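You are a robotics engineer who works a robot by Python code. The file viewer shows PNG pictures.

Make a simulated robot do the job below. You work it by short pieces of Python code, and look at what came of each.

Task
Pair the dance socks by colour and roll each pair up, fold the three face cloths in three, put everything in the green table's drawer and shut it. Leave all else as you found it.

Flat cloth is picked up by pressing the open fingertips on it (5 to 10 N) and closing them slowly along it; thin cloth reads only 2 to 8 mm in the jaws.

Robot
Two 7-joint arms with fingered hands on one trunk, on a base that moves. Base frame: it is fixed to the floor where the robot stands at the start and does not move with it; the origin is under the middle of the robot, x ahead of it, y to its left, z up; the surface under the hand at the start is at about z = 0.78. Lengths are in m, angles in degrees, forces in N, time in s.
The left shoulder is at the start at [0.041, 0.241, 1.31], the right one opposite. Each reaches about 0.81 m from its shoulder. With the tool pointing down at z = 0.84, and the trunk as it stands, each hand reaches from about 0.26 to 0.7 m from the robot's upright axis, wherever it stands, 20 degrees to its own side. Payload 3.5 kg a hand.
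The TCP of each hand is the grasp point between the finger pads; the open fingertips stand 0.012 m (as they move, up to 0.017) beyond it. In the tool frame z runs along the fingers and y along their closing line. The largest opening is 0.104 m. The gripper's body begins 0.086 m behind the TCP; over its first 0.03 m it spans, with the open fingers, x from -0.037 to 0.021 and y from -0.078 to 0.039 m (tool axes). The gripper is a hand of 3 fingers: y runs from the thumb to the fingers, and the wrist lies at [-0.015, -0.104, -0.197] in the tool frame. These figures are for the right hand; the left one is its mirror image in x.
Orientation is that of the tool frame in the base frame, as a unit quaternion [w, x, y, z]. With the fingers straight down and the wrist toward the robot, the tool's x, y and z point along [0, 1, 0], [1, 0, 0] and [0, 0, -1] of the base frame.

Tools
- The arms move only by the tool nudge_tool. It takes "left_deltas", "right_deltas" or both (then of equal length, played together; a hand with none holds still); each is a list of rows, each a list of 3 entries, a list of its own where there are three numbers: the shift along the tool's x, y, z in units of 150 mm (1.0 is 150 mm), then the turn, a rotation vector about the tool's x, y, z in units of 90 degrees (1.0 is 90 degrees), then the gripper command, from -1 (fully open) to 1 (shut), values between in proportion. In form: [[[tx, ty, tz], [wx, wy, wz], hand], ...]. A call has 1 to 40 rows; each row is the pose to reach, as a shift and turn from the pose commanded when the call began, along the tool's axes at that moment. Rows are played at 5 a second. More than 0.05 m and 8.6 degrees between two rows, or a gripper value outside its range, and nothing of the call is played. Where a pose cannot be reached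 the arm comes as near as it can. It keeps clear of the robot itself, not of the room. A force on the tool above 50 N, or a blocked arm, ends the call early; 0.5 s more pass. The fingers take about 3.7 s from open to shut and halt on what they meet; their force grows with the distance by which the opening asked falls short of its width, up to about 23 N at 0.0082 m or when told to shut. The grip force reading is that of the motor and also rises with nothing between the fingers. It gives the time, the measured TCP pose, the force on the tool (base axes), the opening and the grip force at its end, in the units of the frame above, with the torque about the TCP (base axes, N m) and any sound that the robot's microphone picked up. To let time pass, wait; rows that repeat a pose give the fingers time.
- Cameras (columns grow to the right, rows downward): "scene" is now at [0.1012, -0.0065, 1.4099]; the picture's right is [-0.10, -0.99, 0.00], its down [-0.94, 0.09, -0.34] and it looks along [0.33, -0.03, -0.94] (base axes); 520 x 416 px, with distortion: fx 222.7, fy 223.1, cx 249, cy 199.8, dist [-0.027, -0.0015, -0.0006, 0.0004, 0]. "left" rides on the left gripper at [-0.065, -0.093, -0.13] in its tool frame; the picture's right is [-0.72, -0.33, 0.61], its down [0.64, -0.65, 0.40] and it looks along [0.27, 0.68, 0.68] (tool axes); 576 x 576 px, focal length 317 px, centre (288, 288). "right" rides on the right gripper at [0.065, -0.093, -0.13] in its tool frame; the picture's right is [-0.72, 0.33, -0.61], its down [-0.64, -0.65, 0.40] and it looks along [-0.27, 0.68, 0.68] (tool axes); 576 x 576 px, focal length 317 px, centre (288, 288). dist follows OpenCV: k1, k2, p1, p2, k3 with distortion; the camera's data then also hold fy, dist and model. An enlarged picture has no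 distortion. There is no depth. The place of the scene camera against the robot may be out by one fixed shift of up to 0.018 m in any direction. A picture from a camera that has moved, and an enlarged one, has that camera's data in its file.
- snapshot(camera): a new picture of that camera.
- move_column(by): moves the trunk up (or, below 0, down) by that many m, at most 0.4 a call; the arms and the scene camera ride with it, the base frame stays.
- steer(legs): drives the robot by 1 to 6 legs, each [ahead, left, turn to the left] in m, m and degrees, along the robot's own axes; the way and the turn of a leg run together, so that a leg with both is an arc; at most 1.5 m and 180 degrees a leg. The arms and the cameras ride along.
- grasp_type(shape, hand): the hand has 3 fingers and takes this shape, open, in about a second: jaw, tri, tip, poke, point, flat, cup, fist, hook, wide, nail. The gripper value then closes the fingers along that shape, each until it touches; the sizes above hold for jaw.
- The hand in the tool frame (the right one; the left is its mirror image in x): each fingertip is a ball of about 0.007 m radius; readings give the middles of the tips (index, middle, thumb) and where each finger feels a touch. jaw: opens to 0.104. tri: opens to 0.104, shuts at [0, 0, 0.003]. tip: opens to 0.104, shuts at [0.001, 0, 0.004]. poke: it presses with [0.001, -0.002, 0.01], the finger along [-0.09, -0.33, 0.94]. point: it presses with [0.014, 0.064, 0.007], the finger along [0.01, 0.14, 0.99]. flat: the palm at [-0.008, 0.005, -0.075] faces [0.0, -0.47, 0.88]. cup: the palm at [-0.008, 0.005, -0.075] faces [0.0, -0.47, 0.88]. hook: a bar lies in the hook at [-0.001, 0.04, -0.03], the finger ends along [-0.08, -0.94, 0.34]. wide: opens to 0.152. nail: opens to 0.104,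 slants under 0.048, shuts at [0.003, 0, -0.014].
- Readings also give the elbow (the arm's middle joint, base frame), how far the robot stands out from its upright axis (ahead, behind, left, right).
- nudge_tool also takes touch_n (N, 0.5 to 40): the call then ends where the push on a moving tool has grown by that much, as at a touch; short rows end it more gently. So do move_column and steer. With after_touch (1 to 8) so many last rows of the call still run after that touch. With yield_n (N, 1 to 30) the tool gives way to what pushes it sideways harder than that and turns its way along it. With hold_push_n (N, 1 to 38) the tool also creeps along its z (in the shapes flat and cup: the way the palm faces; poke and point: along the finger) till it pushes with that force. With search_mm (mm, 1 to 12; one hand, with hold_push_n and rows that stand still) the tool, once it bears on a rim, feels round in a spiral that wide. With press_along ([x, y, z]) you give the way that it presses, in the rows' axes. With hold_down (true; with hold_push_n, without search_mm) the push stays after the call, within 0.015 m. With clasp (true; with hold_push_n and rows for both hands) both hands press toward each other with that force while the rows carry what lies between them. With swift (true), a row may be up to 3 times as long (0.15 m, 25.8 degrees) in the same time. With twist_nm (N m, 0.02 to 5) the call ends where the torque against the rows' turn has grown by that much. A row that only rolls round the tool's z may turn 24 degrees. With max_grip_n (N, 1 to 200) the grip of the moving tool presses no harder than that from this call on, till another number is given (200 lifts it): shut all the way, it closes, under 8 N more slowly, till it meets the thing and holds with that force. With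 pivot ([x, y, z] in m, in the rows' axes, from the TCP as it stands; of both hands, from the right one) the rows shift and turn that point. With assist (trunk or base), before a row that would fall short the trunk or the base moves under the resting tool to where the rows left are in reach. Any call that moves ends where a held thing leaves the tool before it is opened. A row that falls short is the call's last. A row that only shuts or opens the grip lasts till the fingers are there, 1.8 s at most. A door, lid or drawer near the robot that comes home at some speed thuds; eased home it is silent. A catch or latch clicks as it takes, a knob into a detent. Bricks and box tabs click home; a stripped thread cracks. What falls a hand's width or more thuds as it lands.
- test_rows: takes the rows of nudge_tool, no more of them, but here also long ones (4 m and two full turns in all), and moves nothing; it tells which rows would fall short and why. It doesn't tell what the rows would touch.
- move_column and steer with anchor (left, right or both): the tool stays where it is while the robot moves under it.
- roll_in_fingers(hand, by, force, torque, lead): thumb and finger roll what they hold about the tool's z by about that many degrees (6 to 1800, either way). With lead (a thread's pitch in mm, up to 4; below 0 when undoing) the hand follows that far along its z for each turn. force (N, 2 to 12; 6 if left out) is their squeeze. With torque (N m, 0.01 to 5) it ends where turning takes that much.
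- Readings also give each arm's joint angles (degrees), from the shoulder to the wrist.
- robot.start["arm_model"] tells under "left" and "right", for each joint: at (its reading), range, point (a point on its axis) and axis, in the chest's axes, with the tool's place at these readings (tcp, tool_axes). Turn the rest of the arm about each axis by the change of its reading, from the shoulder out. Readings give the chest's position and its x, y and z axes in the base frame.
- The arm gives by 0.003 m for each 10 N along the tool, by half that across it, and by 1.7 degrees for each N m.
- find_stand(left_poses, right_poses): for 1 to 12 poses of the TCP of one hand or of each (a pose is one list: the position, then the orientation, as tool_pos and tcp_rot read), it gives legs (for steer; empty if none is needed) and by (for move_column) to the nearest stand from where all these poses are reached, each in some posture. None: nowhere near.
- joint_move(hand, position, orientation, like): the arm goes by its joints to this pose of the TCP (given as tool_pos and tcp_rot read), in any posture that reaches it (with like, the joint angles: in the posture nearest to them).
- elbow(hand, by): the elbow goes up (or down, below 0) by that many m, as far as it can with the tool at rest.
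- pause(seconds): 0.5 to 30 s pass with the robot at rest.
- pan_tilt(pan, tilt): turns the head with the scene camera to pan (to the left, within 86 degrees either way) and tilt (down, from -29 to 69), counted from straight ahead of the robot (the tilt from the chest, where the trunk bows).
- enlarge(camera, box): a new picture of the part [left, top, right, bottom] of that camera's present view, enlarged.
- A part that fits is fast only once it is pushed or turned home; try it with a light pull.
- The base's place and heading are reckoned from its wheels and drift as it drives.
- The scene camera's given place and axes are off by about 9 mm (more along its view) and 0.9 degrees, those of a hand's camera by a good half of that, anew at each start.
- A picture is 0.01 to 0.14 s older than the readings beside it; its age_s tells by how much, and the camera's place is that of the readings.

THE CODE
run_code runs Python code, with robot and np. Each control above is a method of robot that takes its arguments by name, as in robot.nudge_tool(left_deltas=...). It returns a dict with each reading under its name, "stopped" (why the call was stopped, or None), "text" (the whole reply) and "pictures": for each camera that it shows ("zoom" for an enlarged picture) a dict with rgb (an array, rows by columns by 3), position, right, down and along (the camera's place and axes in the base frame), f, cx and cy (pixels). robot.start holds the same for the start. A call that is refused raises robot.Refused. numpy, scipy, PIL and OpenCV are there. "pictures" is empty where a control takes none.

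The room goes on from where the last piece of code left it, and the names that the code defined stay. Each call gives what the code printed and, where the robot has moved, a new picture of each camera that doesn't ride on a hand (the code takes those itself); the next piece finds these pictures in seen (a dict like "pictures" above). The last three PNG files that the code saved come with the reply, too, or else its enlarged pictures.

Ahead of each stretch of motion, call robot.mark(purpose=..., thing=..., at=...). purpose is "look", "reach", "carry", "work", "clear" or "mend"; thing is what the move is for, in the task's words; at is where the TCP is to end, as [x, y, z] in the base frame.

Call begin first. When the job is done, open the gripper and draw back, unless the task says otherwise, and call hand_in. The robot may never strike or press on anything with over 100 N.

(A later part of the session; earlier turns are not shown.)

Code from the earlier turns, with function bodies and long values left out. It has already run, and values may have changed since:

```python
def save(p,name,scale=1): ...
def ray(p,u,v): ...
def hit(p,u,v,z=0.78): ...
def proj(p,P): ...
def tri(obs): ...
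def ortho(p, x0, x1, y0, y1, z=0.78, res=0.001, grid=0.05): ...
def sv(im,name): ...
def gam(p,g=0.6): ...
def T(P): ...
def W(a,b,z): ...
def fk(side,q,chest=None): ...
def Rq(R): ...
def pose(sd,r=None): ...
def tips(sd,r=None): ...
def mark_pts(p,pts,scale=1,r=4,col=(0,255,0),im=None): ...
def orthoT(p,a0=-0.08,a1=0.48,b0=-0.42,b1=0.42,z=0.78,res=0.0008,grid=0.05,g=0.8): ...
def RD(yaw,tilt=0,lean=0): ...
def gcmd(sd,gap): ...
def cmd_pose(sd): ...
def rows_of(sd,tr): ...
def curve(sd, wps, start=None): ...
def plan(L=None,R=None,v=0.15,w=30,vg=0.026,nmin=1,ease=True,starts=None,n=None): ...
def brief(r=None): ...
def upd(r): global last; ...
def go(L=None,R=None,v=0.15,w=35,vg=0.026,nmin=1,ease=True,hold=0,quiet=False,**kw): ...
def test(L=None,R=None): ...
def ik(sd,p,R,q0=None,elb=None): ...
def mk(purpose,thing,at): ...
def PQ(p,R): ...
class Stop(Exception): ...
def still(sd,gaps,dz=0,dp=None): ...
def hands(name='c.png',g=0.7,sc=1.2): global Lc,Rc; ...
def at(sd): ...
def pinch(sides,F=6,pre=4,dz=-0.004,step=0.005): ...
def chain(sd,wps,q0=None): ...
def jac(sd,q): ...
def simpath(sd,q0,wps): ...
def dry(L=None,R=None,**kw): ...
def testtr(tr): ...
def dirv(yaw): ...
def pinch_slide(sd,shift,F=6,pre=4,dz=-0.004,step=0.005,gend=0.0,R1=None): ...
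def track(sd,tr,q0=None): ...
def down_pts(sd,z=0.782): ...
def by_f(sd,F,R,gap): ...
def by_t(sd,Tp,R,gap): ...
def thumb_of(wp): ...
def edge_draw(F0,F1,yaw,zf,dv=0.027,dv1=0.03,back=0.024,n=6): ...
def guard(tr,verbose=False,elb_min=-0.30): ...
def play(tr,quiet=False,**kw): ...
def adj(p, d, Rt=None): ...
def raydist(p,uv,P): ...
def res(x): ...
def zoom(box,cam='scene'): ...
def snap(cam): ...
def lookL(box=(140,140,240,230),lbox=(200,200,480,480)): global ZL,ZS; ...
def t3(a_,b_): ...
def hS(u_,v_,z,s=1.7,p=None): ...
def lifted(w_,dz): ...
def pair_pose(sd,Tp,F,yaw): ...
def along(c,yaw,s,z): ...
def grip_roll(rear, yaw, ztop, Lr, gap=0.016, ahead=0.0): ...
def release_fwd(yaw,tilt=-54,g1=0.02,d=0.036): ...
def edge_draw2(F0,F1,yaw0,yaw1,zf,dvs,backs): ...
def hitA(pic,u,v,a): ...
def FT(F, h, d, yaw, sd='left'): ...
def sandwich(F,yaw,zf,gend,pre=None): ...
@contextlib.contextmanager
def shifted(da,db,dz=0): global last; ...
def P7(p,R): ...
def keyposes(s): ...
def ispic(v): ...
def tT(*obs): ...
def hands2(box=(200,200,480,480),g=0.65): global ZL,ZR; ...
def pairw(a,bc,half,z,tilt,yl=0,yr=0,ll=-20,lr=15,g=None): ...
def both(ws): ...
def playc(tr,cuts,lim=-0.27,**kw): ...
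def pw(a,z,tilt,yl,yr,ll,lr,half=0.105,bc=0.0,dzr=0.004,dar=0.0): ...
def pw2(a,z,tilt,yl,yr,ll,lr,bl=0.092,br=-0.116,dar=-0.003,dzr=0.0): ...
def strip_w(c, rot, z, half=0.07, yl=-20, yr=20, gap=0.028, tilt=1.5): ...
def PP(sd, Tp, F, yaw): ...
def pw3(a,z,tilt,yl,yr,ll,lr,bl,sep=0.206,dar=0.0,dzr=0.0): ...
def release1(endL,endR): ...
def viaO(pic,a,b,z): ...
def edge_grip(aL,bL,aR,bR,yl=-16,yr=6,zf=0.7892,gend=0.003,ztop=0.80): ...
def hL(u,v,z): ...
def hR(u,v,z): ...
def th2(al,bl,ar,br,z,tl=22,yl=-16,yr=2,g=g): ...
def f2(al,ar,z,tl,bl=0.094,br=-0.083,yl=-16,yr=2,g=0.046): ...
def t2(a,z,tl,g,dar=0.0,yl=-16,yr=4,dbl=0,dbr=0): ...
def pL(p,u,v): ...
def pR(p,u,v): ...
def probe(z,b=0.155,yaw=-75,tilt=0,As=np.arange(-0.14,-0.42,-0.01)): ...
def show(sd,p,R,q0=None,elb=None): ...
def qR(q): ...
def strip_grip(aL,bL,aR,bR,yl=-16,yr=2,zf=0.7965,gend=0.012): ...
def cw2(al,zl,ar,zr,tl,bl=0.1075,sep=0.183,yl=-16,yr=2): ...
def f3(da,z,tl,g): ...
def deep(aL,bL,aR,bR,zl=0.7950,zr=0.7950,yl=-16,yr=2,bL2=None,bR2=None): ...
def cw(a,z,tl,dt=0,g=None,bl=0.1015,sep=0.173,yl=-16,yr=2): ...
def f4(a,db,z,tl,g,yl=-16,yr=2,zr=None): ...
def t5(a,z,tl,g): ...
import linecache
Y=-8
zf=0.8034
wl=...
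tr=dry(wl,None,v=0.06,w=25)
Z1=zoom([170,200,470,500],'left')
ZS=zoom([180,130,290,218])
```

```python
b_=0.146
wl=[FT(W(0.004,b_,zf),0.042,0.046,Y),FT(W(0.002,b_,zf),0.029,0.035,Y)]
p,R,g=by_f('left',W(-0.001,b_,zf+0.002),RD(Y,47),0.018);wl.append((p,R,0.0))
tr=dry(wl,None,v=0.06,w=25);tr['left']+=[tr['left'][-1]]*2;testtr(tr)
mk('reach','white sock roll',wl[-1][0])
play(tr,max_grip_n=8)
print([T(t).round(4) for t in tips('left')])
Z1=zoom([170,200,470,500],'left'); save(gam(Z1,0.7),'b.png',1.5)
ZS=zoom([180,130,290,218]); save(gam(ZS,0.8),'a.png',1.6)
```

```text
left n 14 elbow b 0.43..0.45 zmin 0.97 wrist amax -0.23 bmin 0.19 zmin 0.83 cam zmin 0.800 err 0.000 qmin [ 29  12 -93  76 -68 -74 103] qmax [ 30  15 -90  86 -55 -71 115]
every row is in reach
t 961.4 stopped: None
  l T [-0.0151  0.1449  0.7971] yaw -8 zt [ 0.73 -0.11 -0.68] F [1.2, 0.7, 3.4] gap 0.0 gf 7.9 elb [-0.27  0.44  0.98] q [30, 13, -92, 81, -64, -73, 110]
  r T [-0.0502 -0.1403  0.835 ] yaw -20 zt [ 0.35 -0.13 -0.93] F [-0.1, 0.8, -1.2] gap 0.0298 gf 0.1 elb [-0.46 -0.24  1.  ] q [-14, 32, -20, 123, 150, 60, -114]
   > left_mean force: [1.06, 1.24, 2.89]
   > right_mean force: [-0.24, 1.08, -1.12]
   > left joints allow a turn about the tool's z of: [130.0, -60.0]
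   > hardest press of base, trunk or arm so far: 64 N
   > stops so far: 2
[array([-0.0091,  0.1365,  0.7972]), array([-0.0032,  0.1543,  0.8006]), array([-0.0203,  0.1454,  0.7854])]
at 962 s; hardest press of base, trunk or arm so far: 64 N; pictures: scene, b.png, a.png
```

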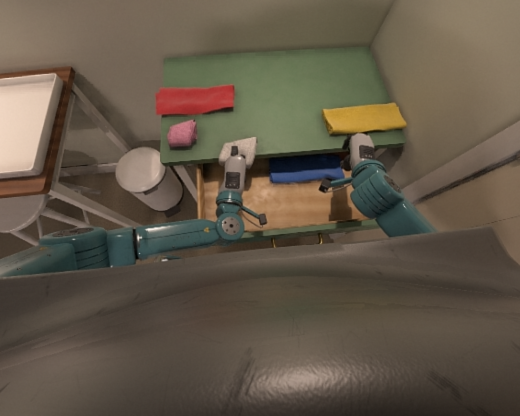

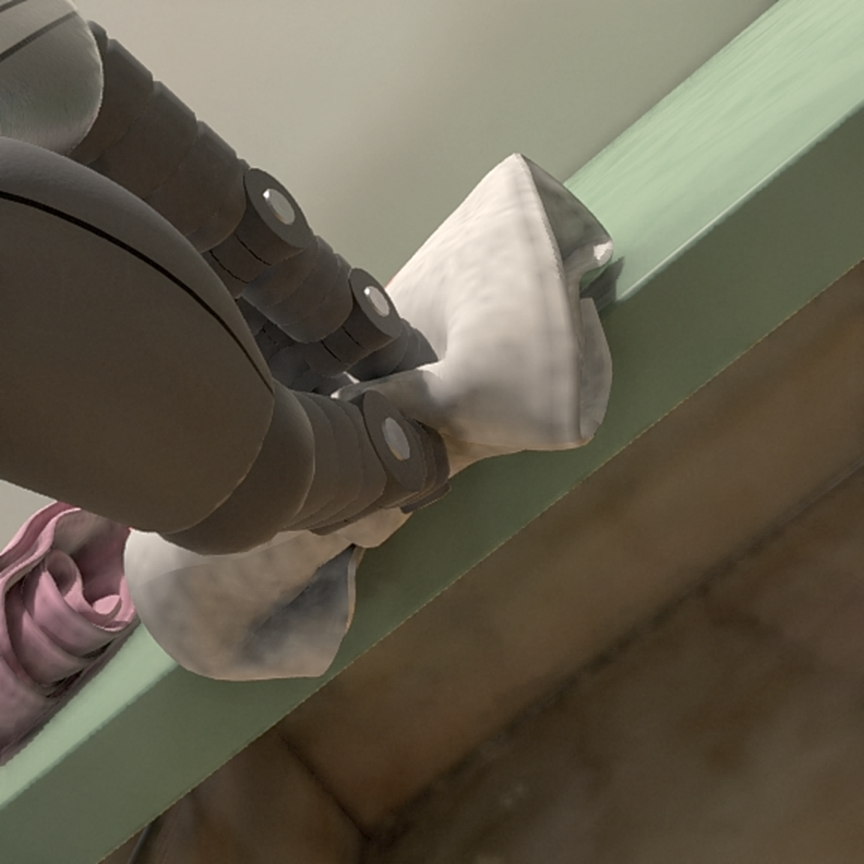

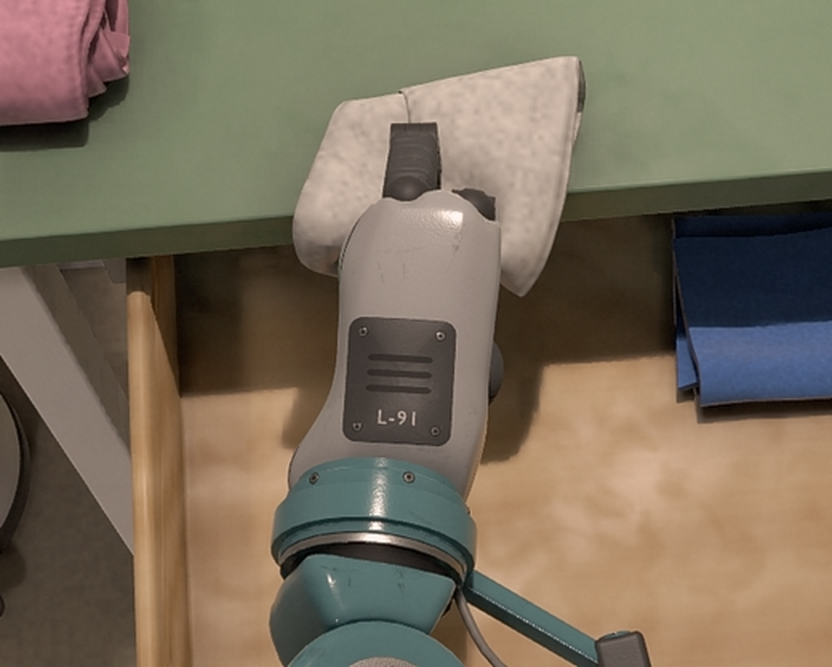

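```python
wl=[(W(-0.028,0.140,0.801),RD(Y,47),None),(W(-0.048,0.128,0.799),RD(Y,47),None)]
tr=dry(wl,None,v=0.05,w=25);testtr(tr)
mk('carry','white sock roll',W(-0.045,0.112,0.70))
play(tr)
print([T(t).round(4) for t in tips('left')])
Z1=zoom([170,220,470,520],'left'); save(gam(Z1,0.7),'b.png',1.5)
ZS=zoom([180,130,290,218]); save(gam(ZS,0.8),'a.png',1.6)
```

```text
left n 5 elbow b 0.43..0.44 zmin 0.97 wrist amax -0.23 bmin 0.17 zmin 0.86 cam zmin 0.819 err 0.000 qmin [ 27  11 -93  82 -65 -77 107] qmax [ 30  13 -92  83 -64 -73 110]
every row is in reach
t 963.4 stopped: None
  l T [-0.0481  0.1288  0.7979] yaw -8 zt [ 0.72 -0.1  -0.69] F [0.9, 1.3, -0.7] gap 0.0 gf 8.2 elb [-0.29  0.43  0.97] q [27, 11, -93, 83, -66, -76, 107]
  r T [-0.0501 -0.1403  0.8349] yaw -20 zt [ 0.35 -0.13 -0.93] F [-0.2, 1.2, -1.1] gap 0.0298 gf 0.0 elb [-0.46 -0.24  1.  ] q [-14, 32, -20, 123, 150, 60, -114]
   > left joints allow a turn about the tool's z of: [300.0, -50.0]
   > hardest press of base, trunk or arm so far: 64 N
   > stops so far: 2
[array([-0.0442,  0.1236,  0.7972]), array([-0.0394,  0.1384,  0.7998]), array([-0.0541,  0.1319,  0.7862])]
at 964 s; hardest press of base, trunk or arm so far: 64 N; pictures: scene, b.png, a.png
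```

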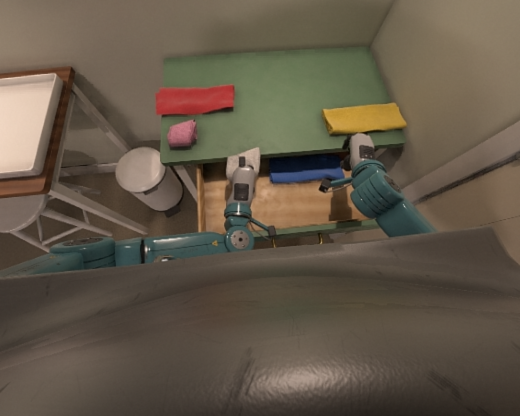

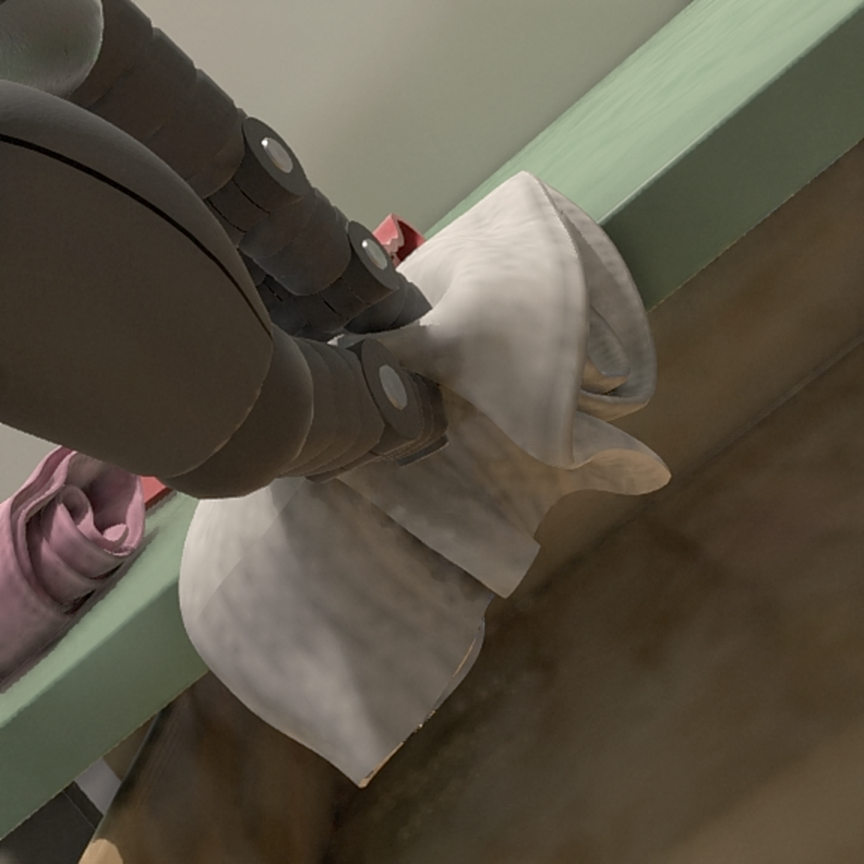

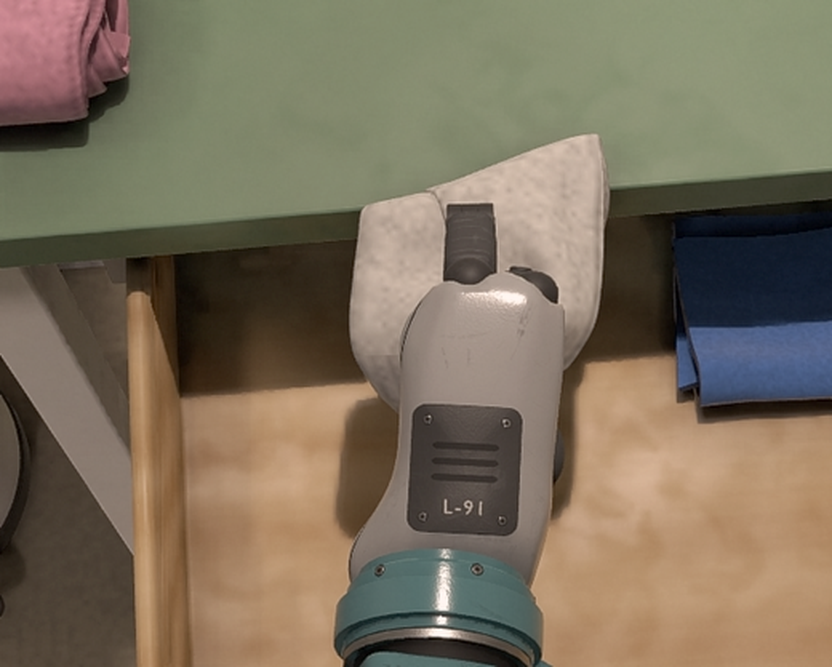

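```python
wl=[(W(-0.066,0.119,0.790),RD(Y,45),None),(W(-0.066,0.114,0.766),RD(Y,39),None),(W(-0.050,0.113,0.744),RD(Y,33),None)]
tr=dry(wl,None,v=0.06,w=25);testtr(tr)
play(tr)
print([T(t).round(4) for t in tips('left')])
Z1=zoom([170,240,470,540],'left'); save(gam(Z1,0.6),'b.png',1.5)
ZS=zoom([180,130,290,218]); save(gam(ZS,0.8),'a.png',1.6)
```

```text
left n 8 elbow b 0.41..0.43 zmin 0.96 wrist amax -0.24 bmin 0.16 zmin 0.85 cam zmin 0.802 err 0.000 qmin [ 25   7 -93  77 -66 -77 103] qmax [ 27  11 -90  83 -52 -69 106]
every row is in reach
t 966.3 stopped: None
  l T [-0.0503  0.1127  0.7447] yaw -8 zt [ 0.54 -0.08 -0.84] F [-0.2, 0.7, -0.3] gap 0.0 gf 8.1 elb [-0.29  0.41  0.97] q [27, 7, -90, 77, -52, -69, 103]
  r T [-0.0501 -0.1403  0.8349] yaw -20 zt [ 0.35 -0.13 -0.93] F [-0.4, 1.1, -1.3] gap 0.0298 gf 0.0 elb [-0.46 -0.24  0.99] q [-14, 32, -20, 123, 150, 60, -114]
   > left joints allow a turn about the tool's z of: [120.0, -30.0]
   > hardest press of base, trunk or arm so far: 64 N
   > stops so far: 2
[array([-0.0471,  0.1075,  0.7429]), array([-0.0414,  0.1223,  0.7448]), array([-0.0589,  0.1162,  0.7348])]
at 967 s; hardest press of base, trunk or arm so far: 64 N; pictures: scene, b.png, a.png
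```

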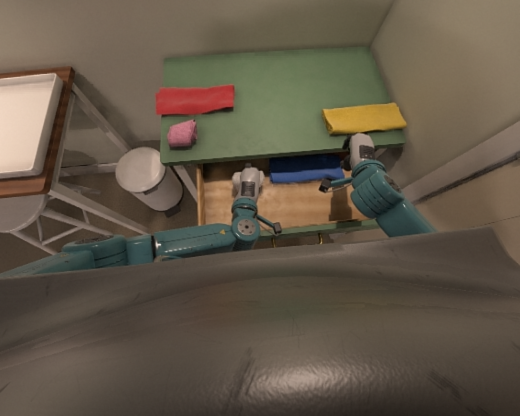

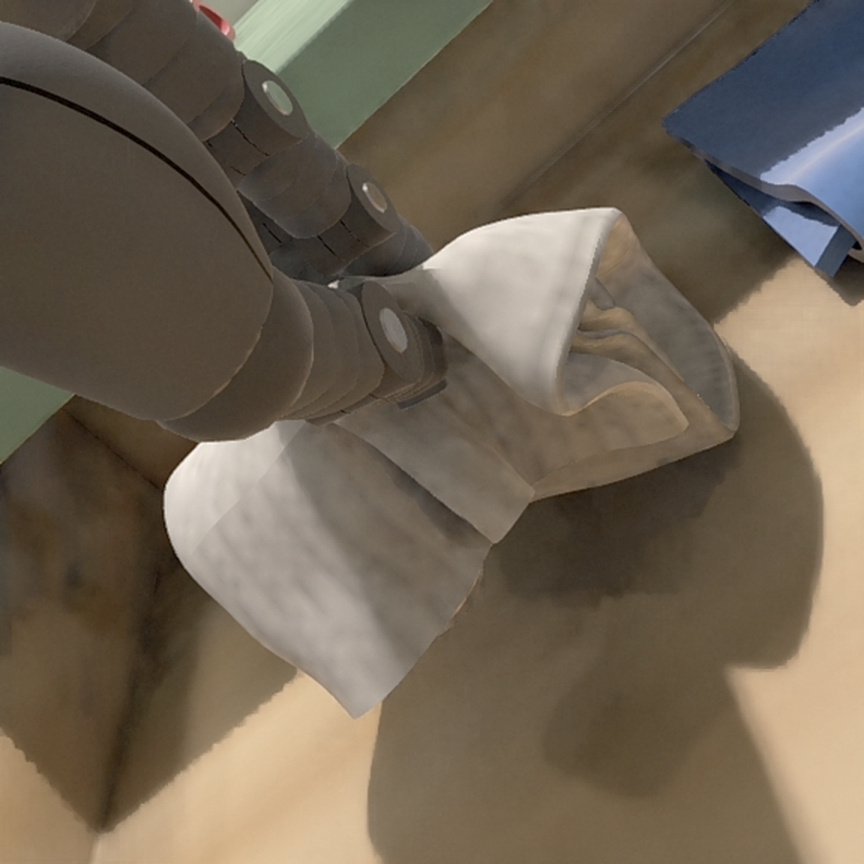

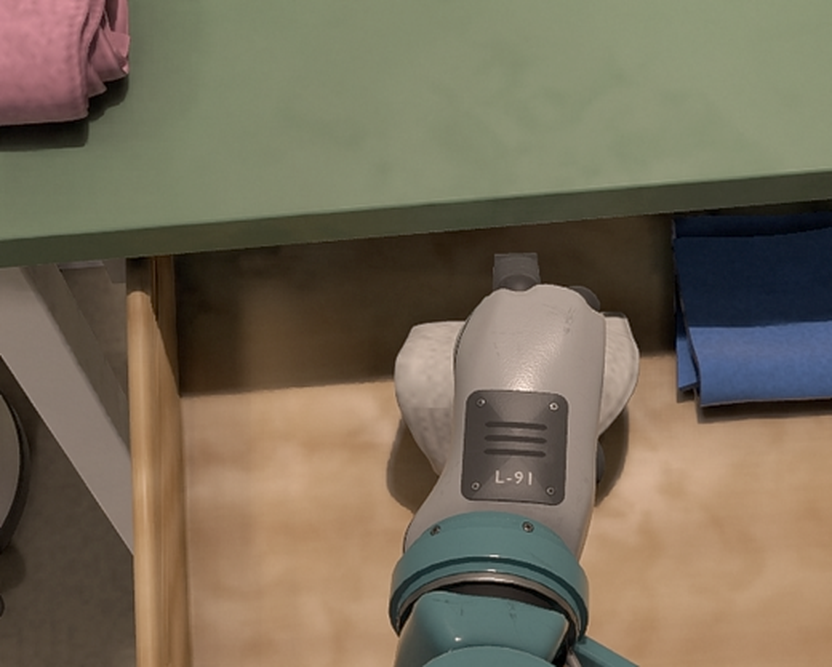

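```python
print([T(hit(Z1,u/1.5,v/1.5,z)).round(3).tolist() for u,v,z in [(358,715,0.68),(735,430,0.68),(735,430,0.69),(497,543,0.695)]])
wl=[(W(-0.060,0.113,0.737),RD(Y,30),None),(W(-0.080,0.115,0.724),RD(Y,25),None),(W(-0.096,0.117,0.710),RD(Y,20),None),(W(-0.103,0.118,0.702),RD(Y,17),None)]
tr=dry(wl,None,v=0.05,w=25);testtr(tr)
play(tr)
print([T(t).round(4) for t in tips('left')])
Z1=zoom([170,220,470,520],'left'); save(gam(Z1,0.6),'b.png',1.5)
ZS=zoom([180,130,290,218]); save(gam(ZS,0.8),'a.png',1.6)
```

```text
[[-0.058, 0.177, 0.68], [-0.061, 0.082, 0.68], [-0.074, 0.082, 0.69], [-0.064, 0.128, 0.695]]
left n 8 elbow b 0.41..0.41 zmin 0.96 wrist amax -0.24 bmin 0.15 zmin 0.85 cam zmin 0.799 err 0.000 qmin [ 24   7 -90  77 -51 -69  94] qmax [ 27   8 -88  81 -37 -68 102]
every row is in reach
t 968.5 stopped: None
  l T [-0.1023  0.1183  0.7019] yaw -8 zt [ 0.29 -0.04 -0.96] F [0.7, 0.7, 1.2] gap 0.0 gf 7.7 elb [-0.3   0.41  0.96] q [24, 8, -88, 80, -37, -68, 94]
  r T [-0.0501 -0.1403  0.8349] yaw -20 zt [ 0.35 -0.13 -0.93] F [-0.2, 1.3, -1.0] gap 0.0298 gf 0.1 elb [-0.46 -0.24  1.  ] q [-14, 32, -20, 123, 150, 60, -114]
   > left joints allow a turn about the tool's z of: [110.0, -30.0]
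   > hardest press of base, trunk or arm so far: 64 N
   > stops so far: 2
[array([-0.0997,  0.1132,  0.699 ]), array([-0.0949,  0.1278,  0.7014]), array([-0.1131,  0.1223,  0.6949])]
at 969 s; hardest press of base, trunk or arm so far: 64 N; pictures: scene, b.png, a.png
```

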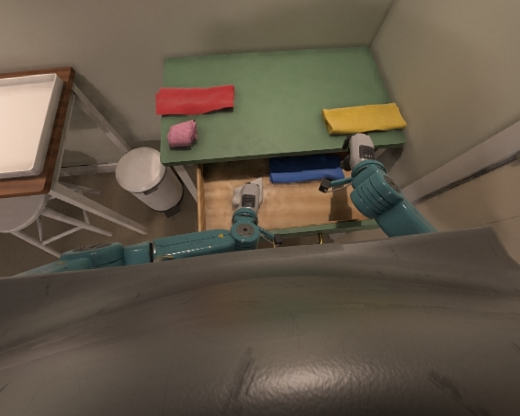

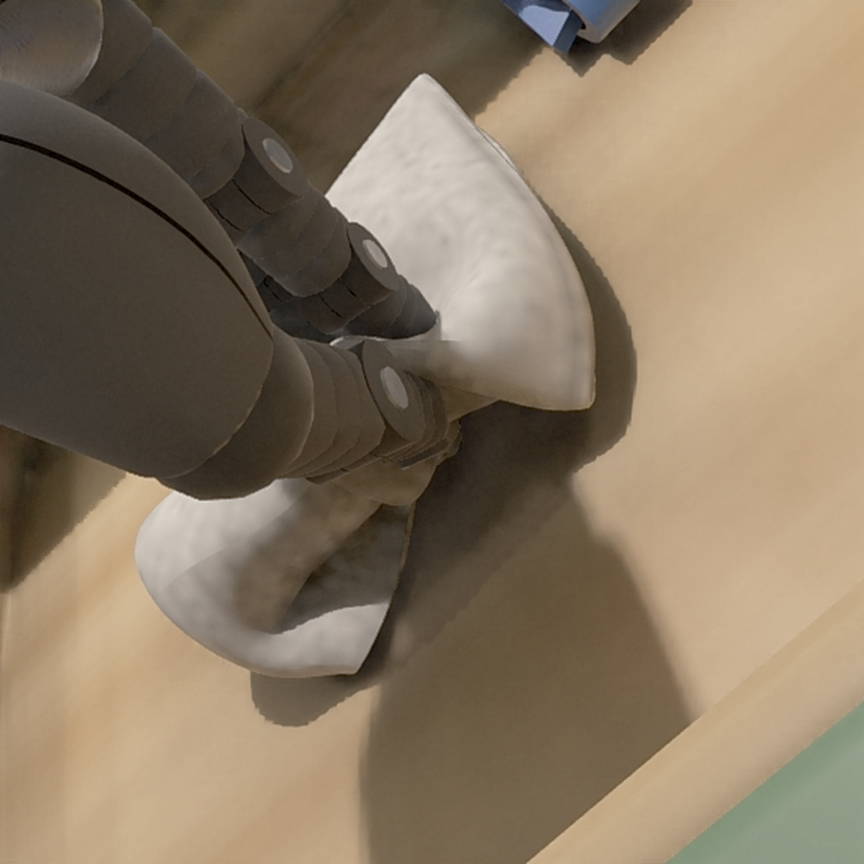

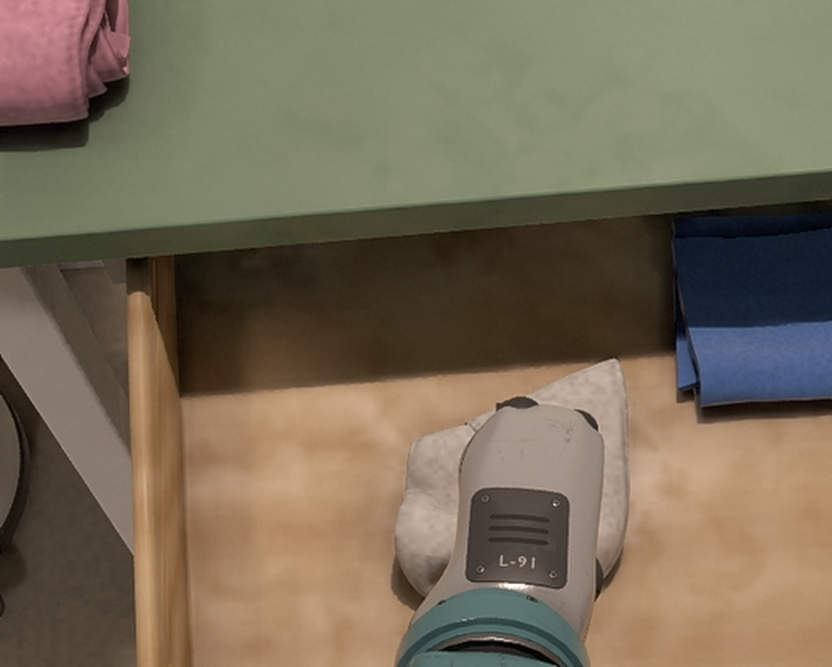

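```python
wl=[by_f('left',W(-0.095,0.120,0.6985),RD(Y,12),0.022),by_f('left',W(-0.094,0.120,0.6975),RD(Y,7),0.046)]
tr=dry(wl,None,v=0.05,w=25);testtr(tr)
mk('carry','white sock roll',W(-0.045,0.112,0.70))
play(tr)
print([T(t).round(4) for t in tips('left')])
Z1=zoom([170,220,470,520],'left'); save(gam(Z1,0.6),'b.png',1.5)
ZS=zoom([180,140,290,228]); save(gam(ZS,0.8),'a.png',1.6)
```

```text
left n 10 elbow b 0.41..0.42 zmin 0.96 wrist amax -0.25 bmin 0.15 zmin 0.86 cam zmin 0.799 err 0.000 qmin [ 24   8 -88  81 -37 -70  86] qmax [ 24   9 -86  85 -25 -68  94]
every row is in reach
t 971.0 stopped: None
  l T [-0.1252  0.1224  0.6976] yaw -8 zt [ 0.13 -0.02 -0.99] F [0.7, 0.6, 1.3] gap 0.0491 gf 0.0 elb [-0.3   0.42  0.96] q [24, 9, -86, 85, -26, -69, 86]
  r T [-0.0501 -0.1403  0.8349] yaw -20 zt [ 0.35 -0.13 -0.93] F [-0.3, 1.2, -0.9] gap 0.0298 gf 0.0 elb [-0.46 -0.24  1.  ] q [-14, 32, -20, 123, 150, 60, -114]
   > left joints allow a turn about the tool's z of: [100.0, -30.0]
   > hardest press of base, trunk or arm so far: 64 N
   > stops so far: 2
[array([-0.0928,  0.1106,  0.6983]), array([-0.0913,  0.1283,  0.6976]), array([-0.1554,  0.1266,  0.6906])]
at 971 s; hardest press of base, trunk or arm so far: 64 N; pictures: scene, b.png, a.png
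```

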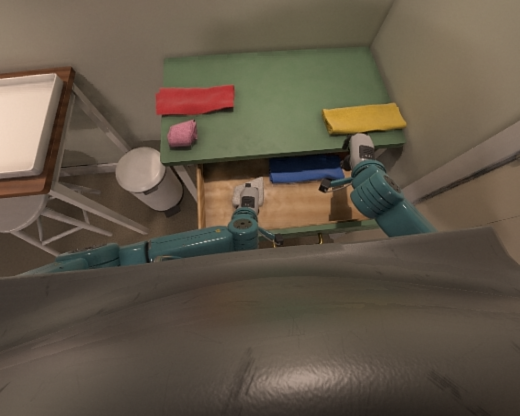

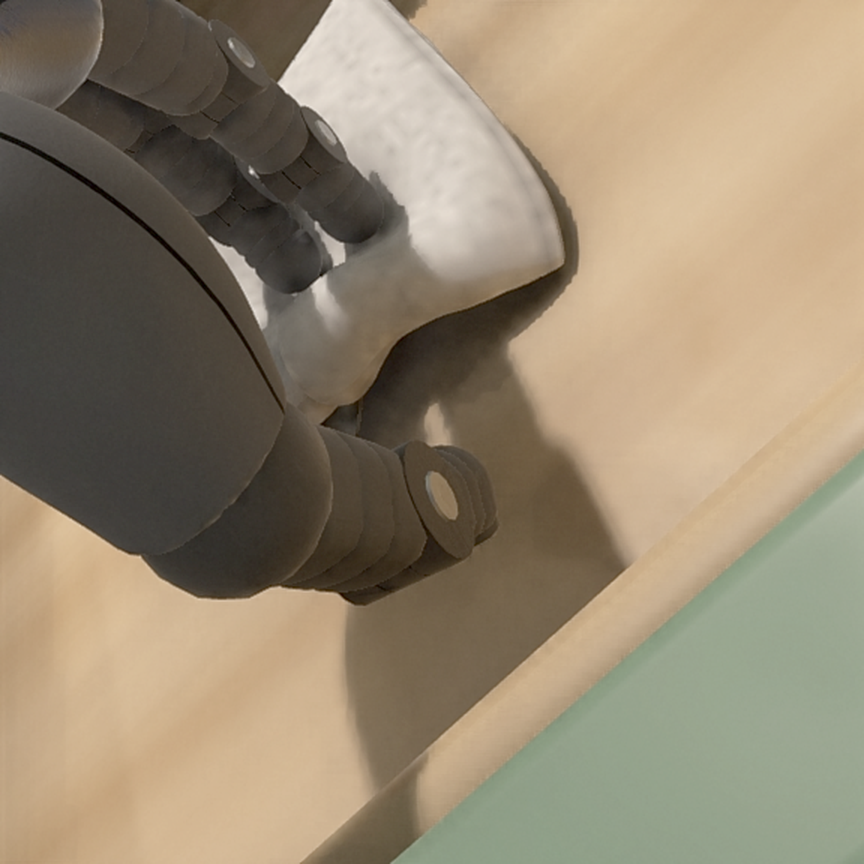

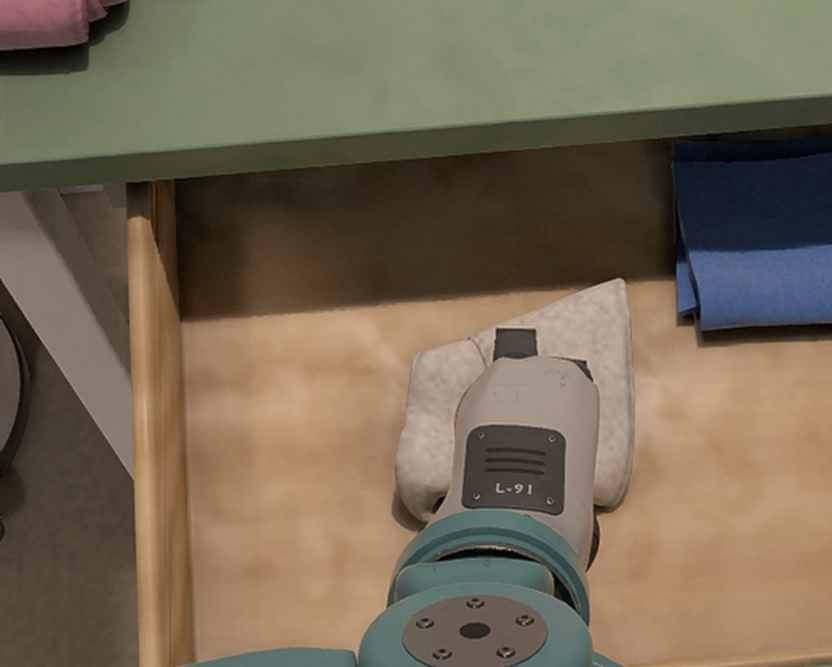

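```python
wl=[by_f('left',W(-0.088,0.1195,0.6962),RD(Y,7),0.046),by_f('left',W(-0.050,0.116,0.6962),RD(Y,10),0.040),by_f('left',W(-0.017,0.113,0.6962),RD(Y,13),0.034)]
for w_ in wl: print(T(w_[0]).round(3))
tr=dry(wl,None,v=0.06,w=25);testtr(tr)
play(tr)
print([T(t).round(4) for t in tips('left')])
Z1=zoom([170,200,470,500],'left'); save(gam(Z1,0.55),'b.png',1.5)
ZS=zoom([180,130,290,218]); save(gam(ZS,0.7),'a.png',1.6)
```

```text
[-0.119  0.122  0.696]
[-0.078  0.118  0.695]
[-0.042  0.114  0.694]
left n 9 elbow b 0.39..0.42 zmin 0.96 wrist amax -0.18 bmin 0.15 zmin 0.86 cam zmin 0.800 err 0.000 qmin [ 24   4 -85  71 -27 -69  86] qmax [ 30   9 -83  84 -25 -59  89]
every row is in reach
t 973.3 stopped: None
  l T [-0.0417  0.1146  0.6944] yaw -8 zt [ 0.22 -0.03 -0.98] F [-1.2, 1.2, 3.0] gap 0.0323 gf 0.1 elb [-0.27  0.39  0.98] q [31, 4, -84, 71, -26, -60, 90]
  r T [-0.0503 -0.1403  0.8351] yaw -20 zt [ 0.35 -0.13 -0.93] F [-0.1, 0.9, -1.3] gap 0.0298 gf 0.0 elb [-0.46 -0.24  1.  ] q [-14, 32, -20, 123, 150, 60, -114]
   > left joints allow a turn about the tool's z of: [140.0, -30.0]
   > hardest press of base, trunk or arm so far: 64 N
   > stops so far: 2
[array([-0.0186,  0.105 ,  0.6947]), array([-0.0165,  0.1222,  0.6956]), array([-0.0654,  0.118 ,  0.686 ])]
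at 974 s; hardest press of base, trunk or arm so far: 64 N; pictures: scene, b.png, a.png
```

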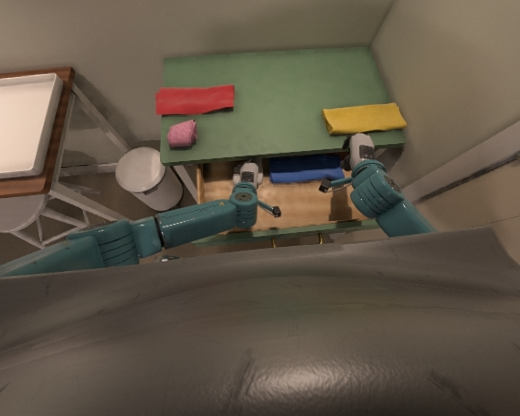

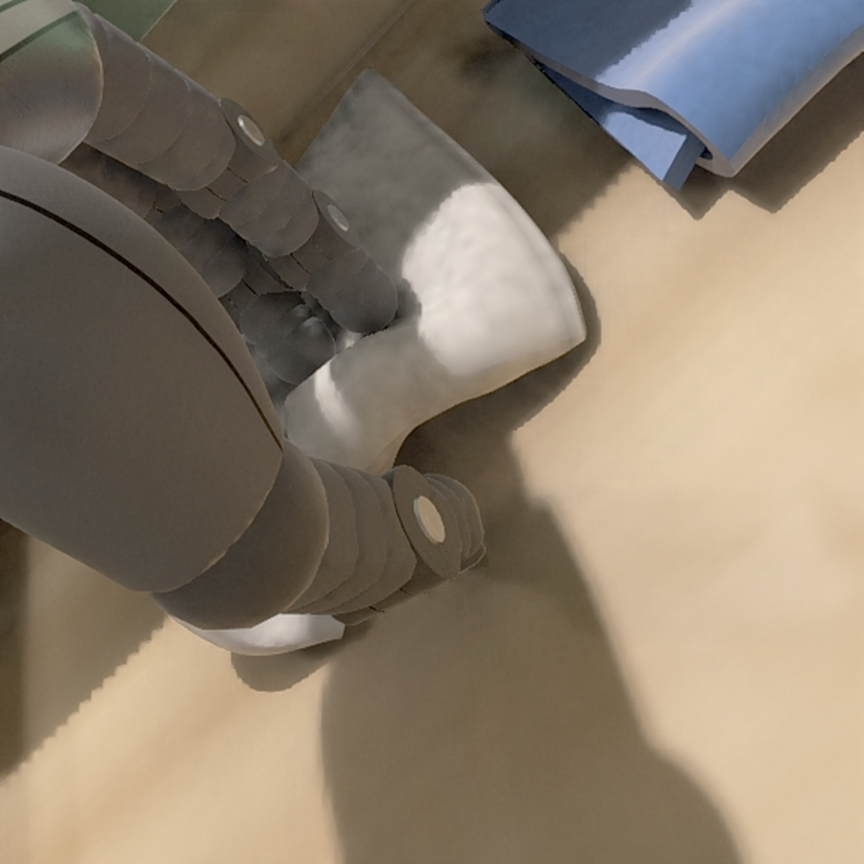

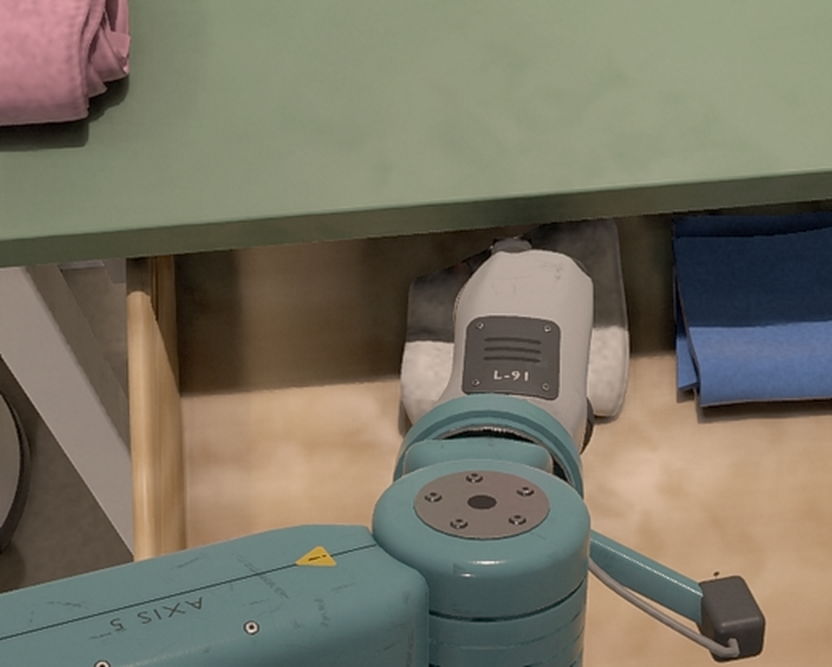

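```python
go(L=[by_f('left',W(-0.015,0.101,0.6962),RD(Y,14),0.032)],v=0.05,quiet=True)
Yp=-2
wl=[(W(-0.046,0.103,0.714),RD(Y,16),0.034),(W(-0.068,0.112,0.748),RD(Y,18),0.036),(W(-0.062,0.17,0.82),RD(Y,16),0.044),FT(W(0.04,0.285,0.868),0.066,0.012,Yp)]
tr=dry(wl,None,v=[0.07,0.11,0.15,0.15],w=35);testtr(tr)
mk('reach','pink sock roll',FT(W(0.087,0.313,0.803),0.066,0.0,Yp)[0])
play(tr)
Z1=zoom([200,200,520,520],'left'); save(gam(Z1,0.7),'b.png',1.5)
ZS=zoom([150,110,330,240]); save(gam(ZS,0.7),'a.png',2)
```

```text
left n 13 elbow b 0.38..0.56 zmin 0.97 wrist amax -0.13 bmin 0.14 zmin 0.86 cam zmin 0.802 err 0.000 qmin [ 29   3 -86  69 -32 -81  72] qmax [ 40  37 -69 119   1 -60  91]
every row is in reach
t 977.9 stopped: None
  l T [0.0078 0.2839 0.8656] yaw -2 zt [ 0.17 -0.01 -0.99] F [0.4, 1.0, 0.2] gap 0.0502 gf 0.0 elb [-0.25  0.56  1.04] q [39, 37, -68, 116, 1, -76, 71]
  r T [-0.0501 -0.1402  0.8349] yaw -20 zt [ 0.35 -0.13 -0.93] F [0.2, 1.2, -1.1] gap 0.0298 gf 0.0 elb [-0.46 -0.24  1.  ] q [-14, 32, -20, 123, 150, 60, -114]
   > left joints allow a turn about the tool's z of: [70.0, -80.0]
   > hardest press of base, trunk or arm so far: 64 N
   > stops so far: 2
at 978 s; hardest press of base, trunk or arm so far: 64 N; pictures: scene, b.png, a.png
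```

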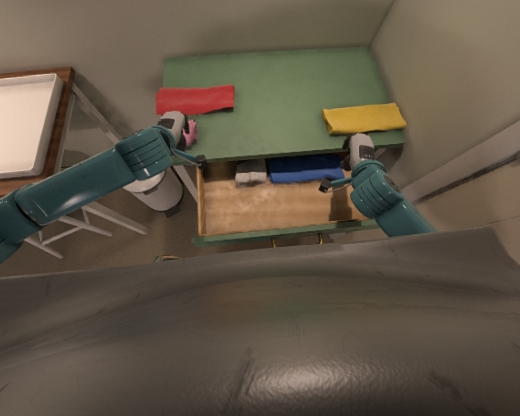

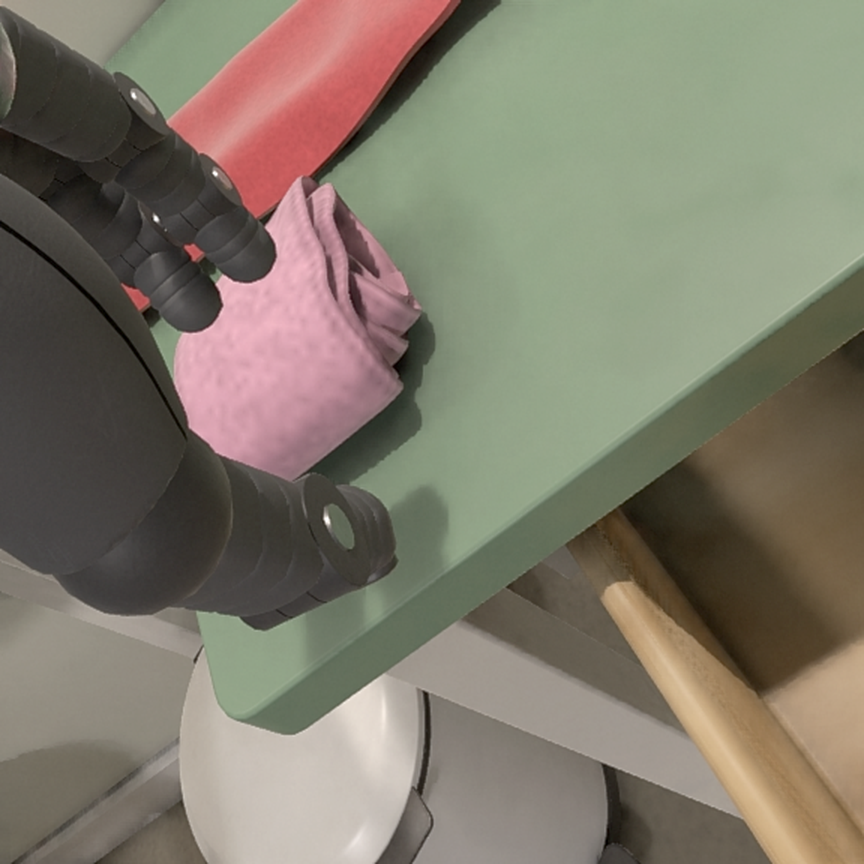

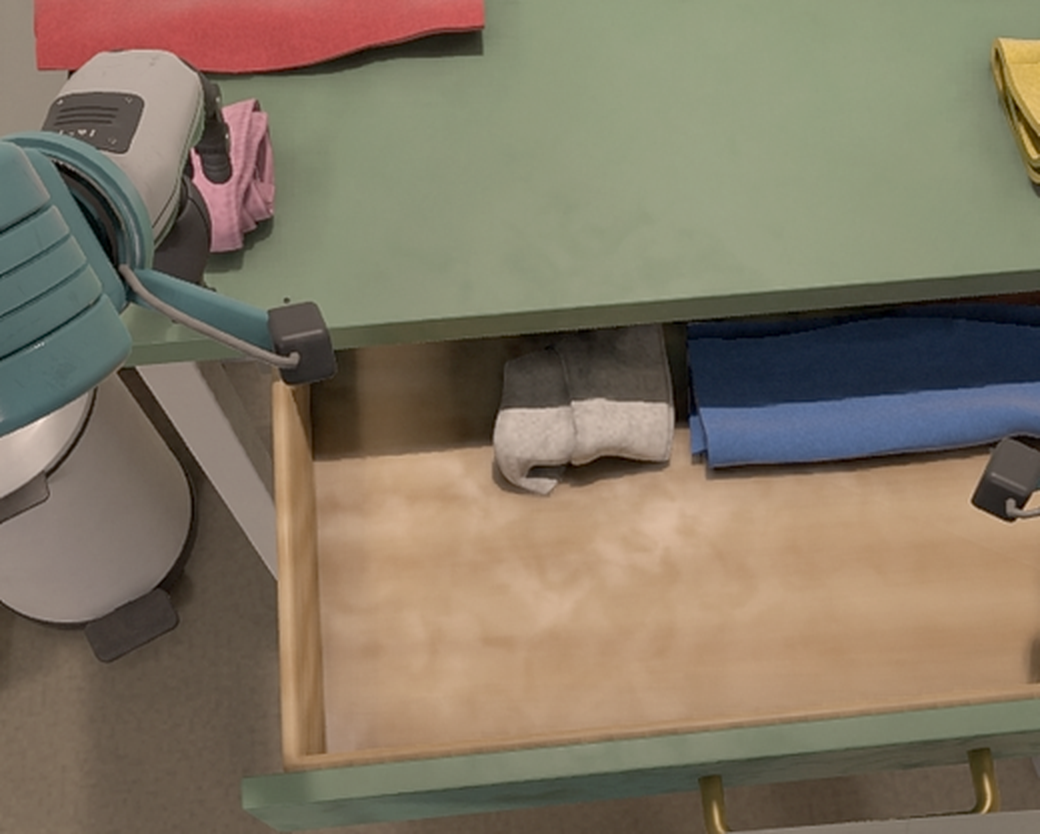

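```python
wl=[FT(W(0.080,0.307,0.848),0.066,0.005,Yp),FT(W(0.087,0.310,0.828),0.066,0.002,Yp)]
tr=dry(wl,None,v=0.09,w=35);testtr(tr)
play(tr,quiet=True)
go(L=[FT(W(0.087,0.310,0.792),0.066,-0.001,Yp)],v=0.02,w=10,touch_n=4,ease=False)
print([T(t).round(4) for t in tips('left')])
Z1=zoom([170,200,470,500],'left'); save(gam(Z1,0.7),'b.png',1.5)
```

```text
left n 5 elbow b 0.55..0.56 zmin 1.05 wrist amax -0.06 bmin 0.31 zmin 1.02 cam zmin 0.958 err 0.000 qmin [ 41  35 -67 100   4 -75  62] qmax [ 45  37 -66 115  16 -67  70]
every row is in reach
t 981.4 stopped: stopped in row 8 (left hand): the force on the tool changed by as much as was asked; the commanded pose now lies on the row's line, as far along as the tool got
  l T [0.0553 0.3088 0.8107] yaw -2 zt [ 0.01 -0.01 -1.  ] F [1.6, 1.0, 3.5] gap 0.0508 gf 0.0 elb [-0.23  0.54  1.05] q [44, 34, -67, 96, 16, -64, 62]
  r T [-0.0502 -0.1403  0.8349] yaw -20 zt [ 0.35 -0.13 -0.93] F [0.0, 1.1, -1.2] gap 0.0298 gf 0.0 elb [-0.46 -0.24  1.  ] q [-14, 32, -20, 123, 150, 60, -114]
   > left joints allow a turn about the tool's z of: [120.0, -120.0]
   > hardest press of base, trunk or arm so far: 64 N
   > stops so far: 2
   > stopped in row 8 (left hand): the force on the tool changed by as much as was asked; the commanded pose now lies on the row's line, as far along as the tool got
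[array([0.0873, 0.3015, 0.8066]), array([0.0876, 0.3191, 0.8067]), array([0.0208, 0.3101, 0.8083])]
at 981 s; hardest press of base, trunk or arm so far: 64 N; pictures: scene, b.png
```

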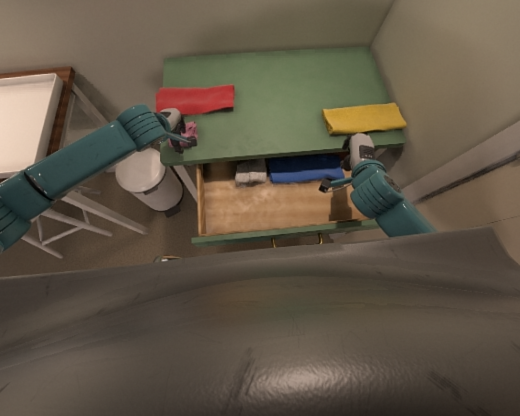

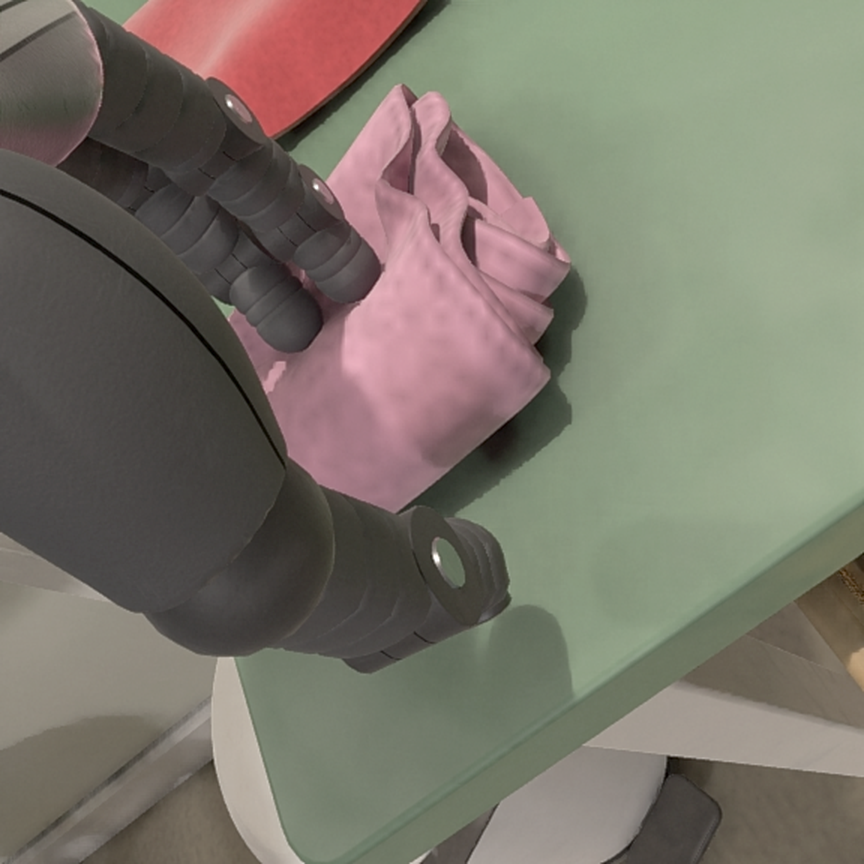

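```python
zf=0.8050;Yp=-4;b_=0.218
wl=[FT(W(0.072,0.272,zf),0.066,0.002,-2),FT(W(0.050,0.242,zf),0.068,0.010,-3),FT(W(0.027,0.224,zf),0.072,0.030,Yp),FT(W(0.007,b_,zf),0.064,0.050,Yp)]
tr=dry(wl,None,v=0.06,w=25);testtr(tr)
mk('carry','pink sock roll',wl[-1][0])
play(tr)
print([T(t).round(4) for t in tips('left')])
Z1=zoom([170,200,470,500],'left'); save(gam(Z1,0.7),'b.png',1.5)
ZS=zoom([170,130,280,218]); save(gam(ZS,0.8),'a.png',1.6)
```

```text
left n 14 elbow b 0.49..0.54 zmin 0.98 wrist amax -0.05 bmin 0.25 zmin 0.87 cam zmin 0.828 err 0.000 qmin [ 23  24 -81  94 -58 -70  62] qmax [ 44  33 -67 103  15 -65 102]
every row is in reach
t 984.8 stopped: None
  l T [-0.0274  0.2181  0.785 ] yaw -4 zt [ 0.61 -0.04 -0.79] F [1.3, 1.0, 2.1] gap 0.0668 gf 0.1 elb [-0.31  0.5   0.98] q [23, 24, -81, 94, -58, -68, 101]
  r T [-0.0502 -0.1403  0.8349] yaw -20 zt [ 0.35 -0.13 -0.93] F [0.0, 1.0, -1.1] gap 0.0298 gf 0.1 elb [-0.46 -0.24  1.  ] q [-14, 32, -20, 123, 150, 60, -114]
   > left joints allow a turn about the tool's z of: [130.0, -80.0]
   > hardest press of base, trunk or arm so far: 64 N
   > stops so far: 2
[array([0.0063, 0.2094, 0.807 ]), array([0.0065, 0.2267, 0.8068]), array([-0.0582,  0.22  ,  0.7572])]
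at 985 s; hardest press of base, trunk or arm so far: 64 N; pictures: scene, b.png, a.png
```

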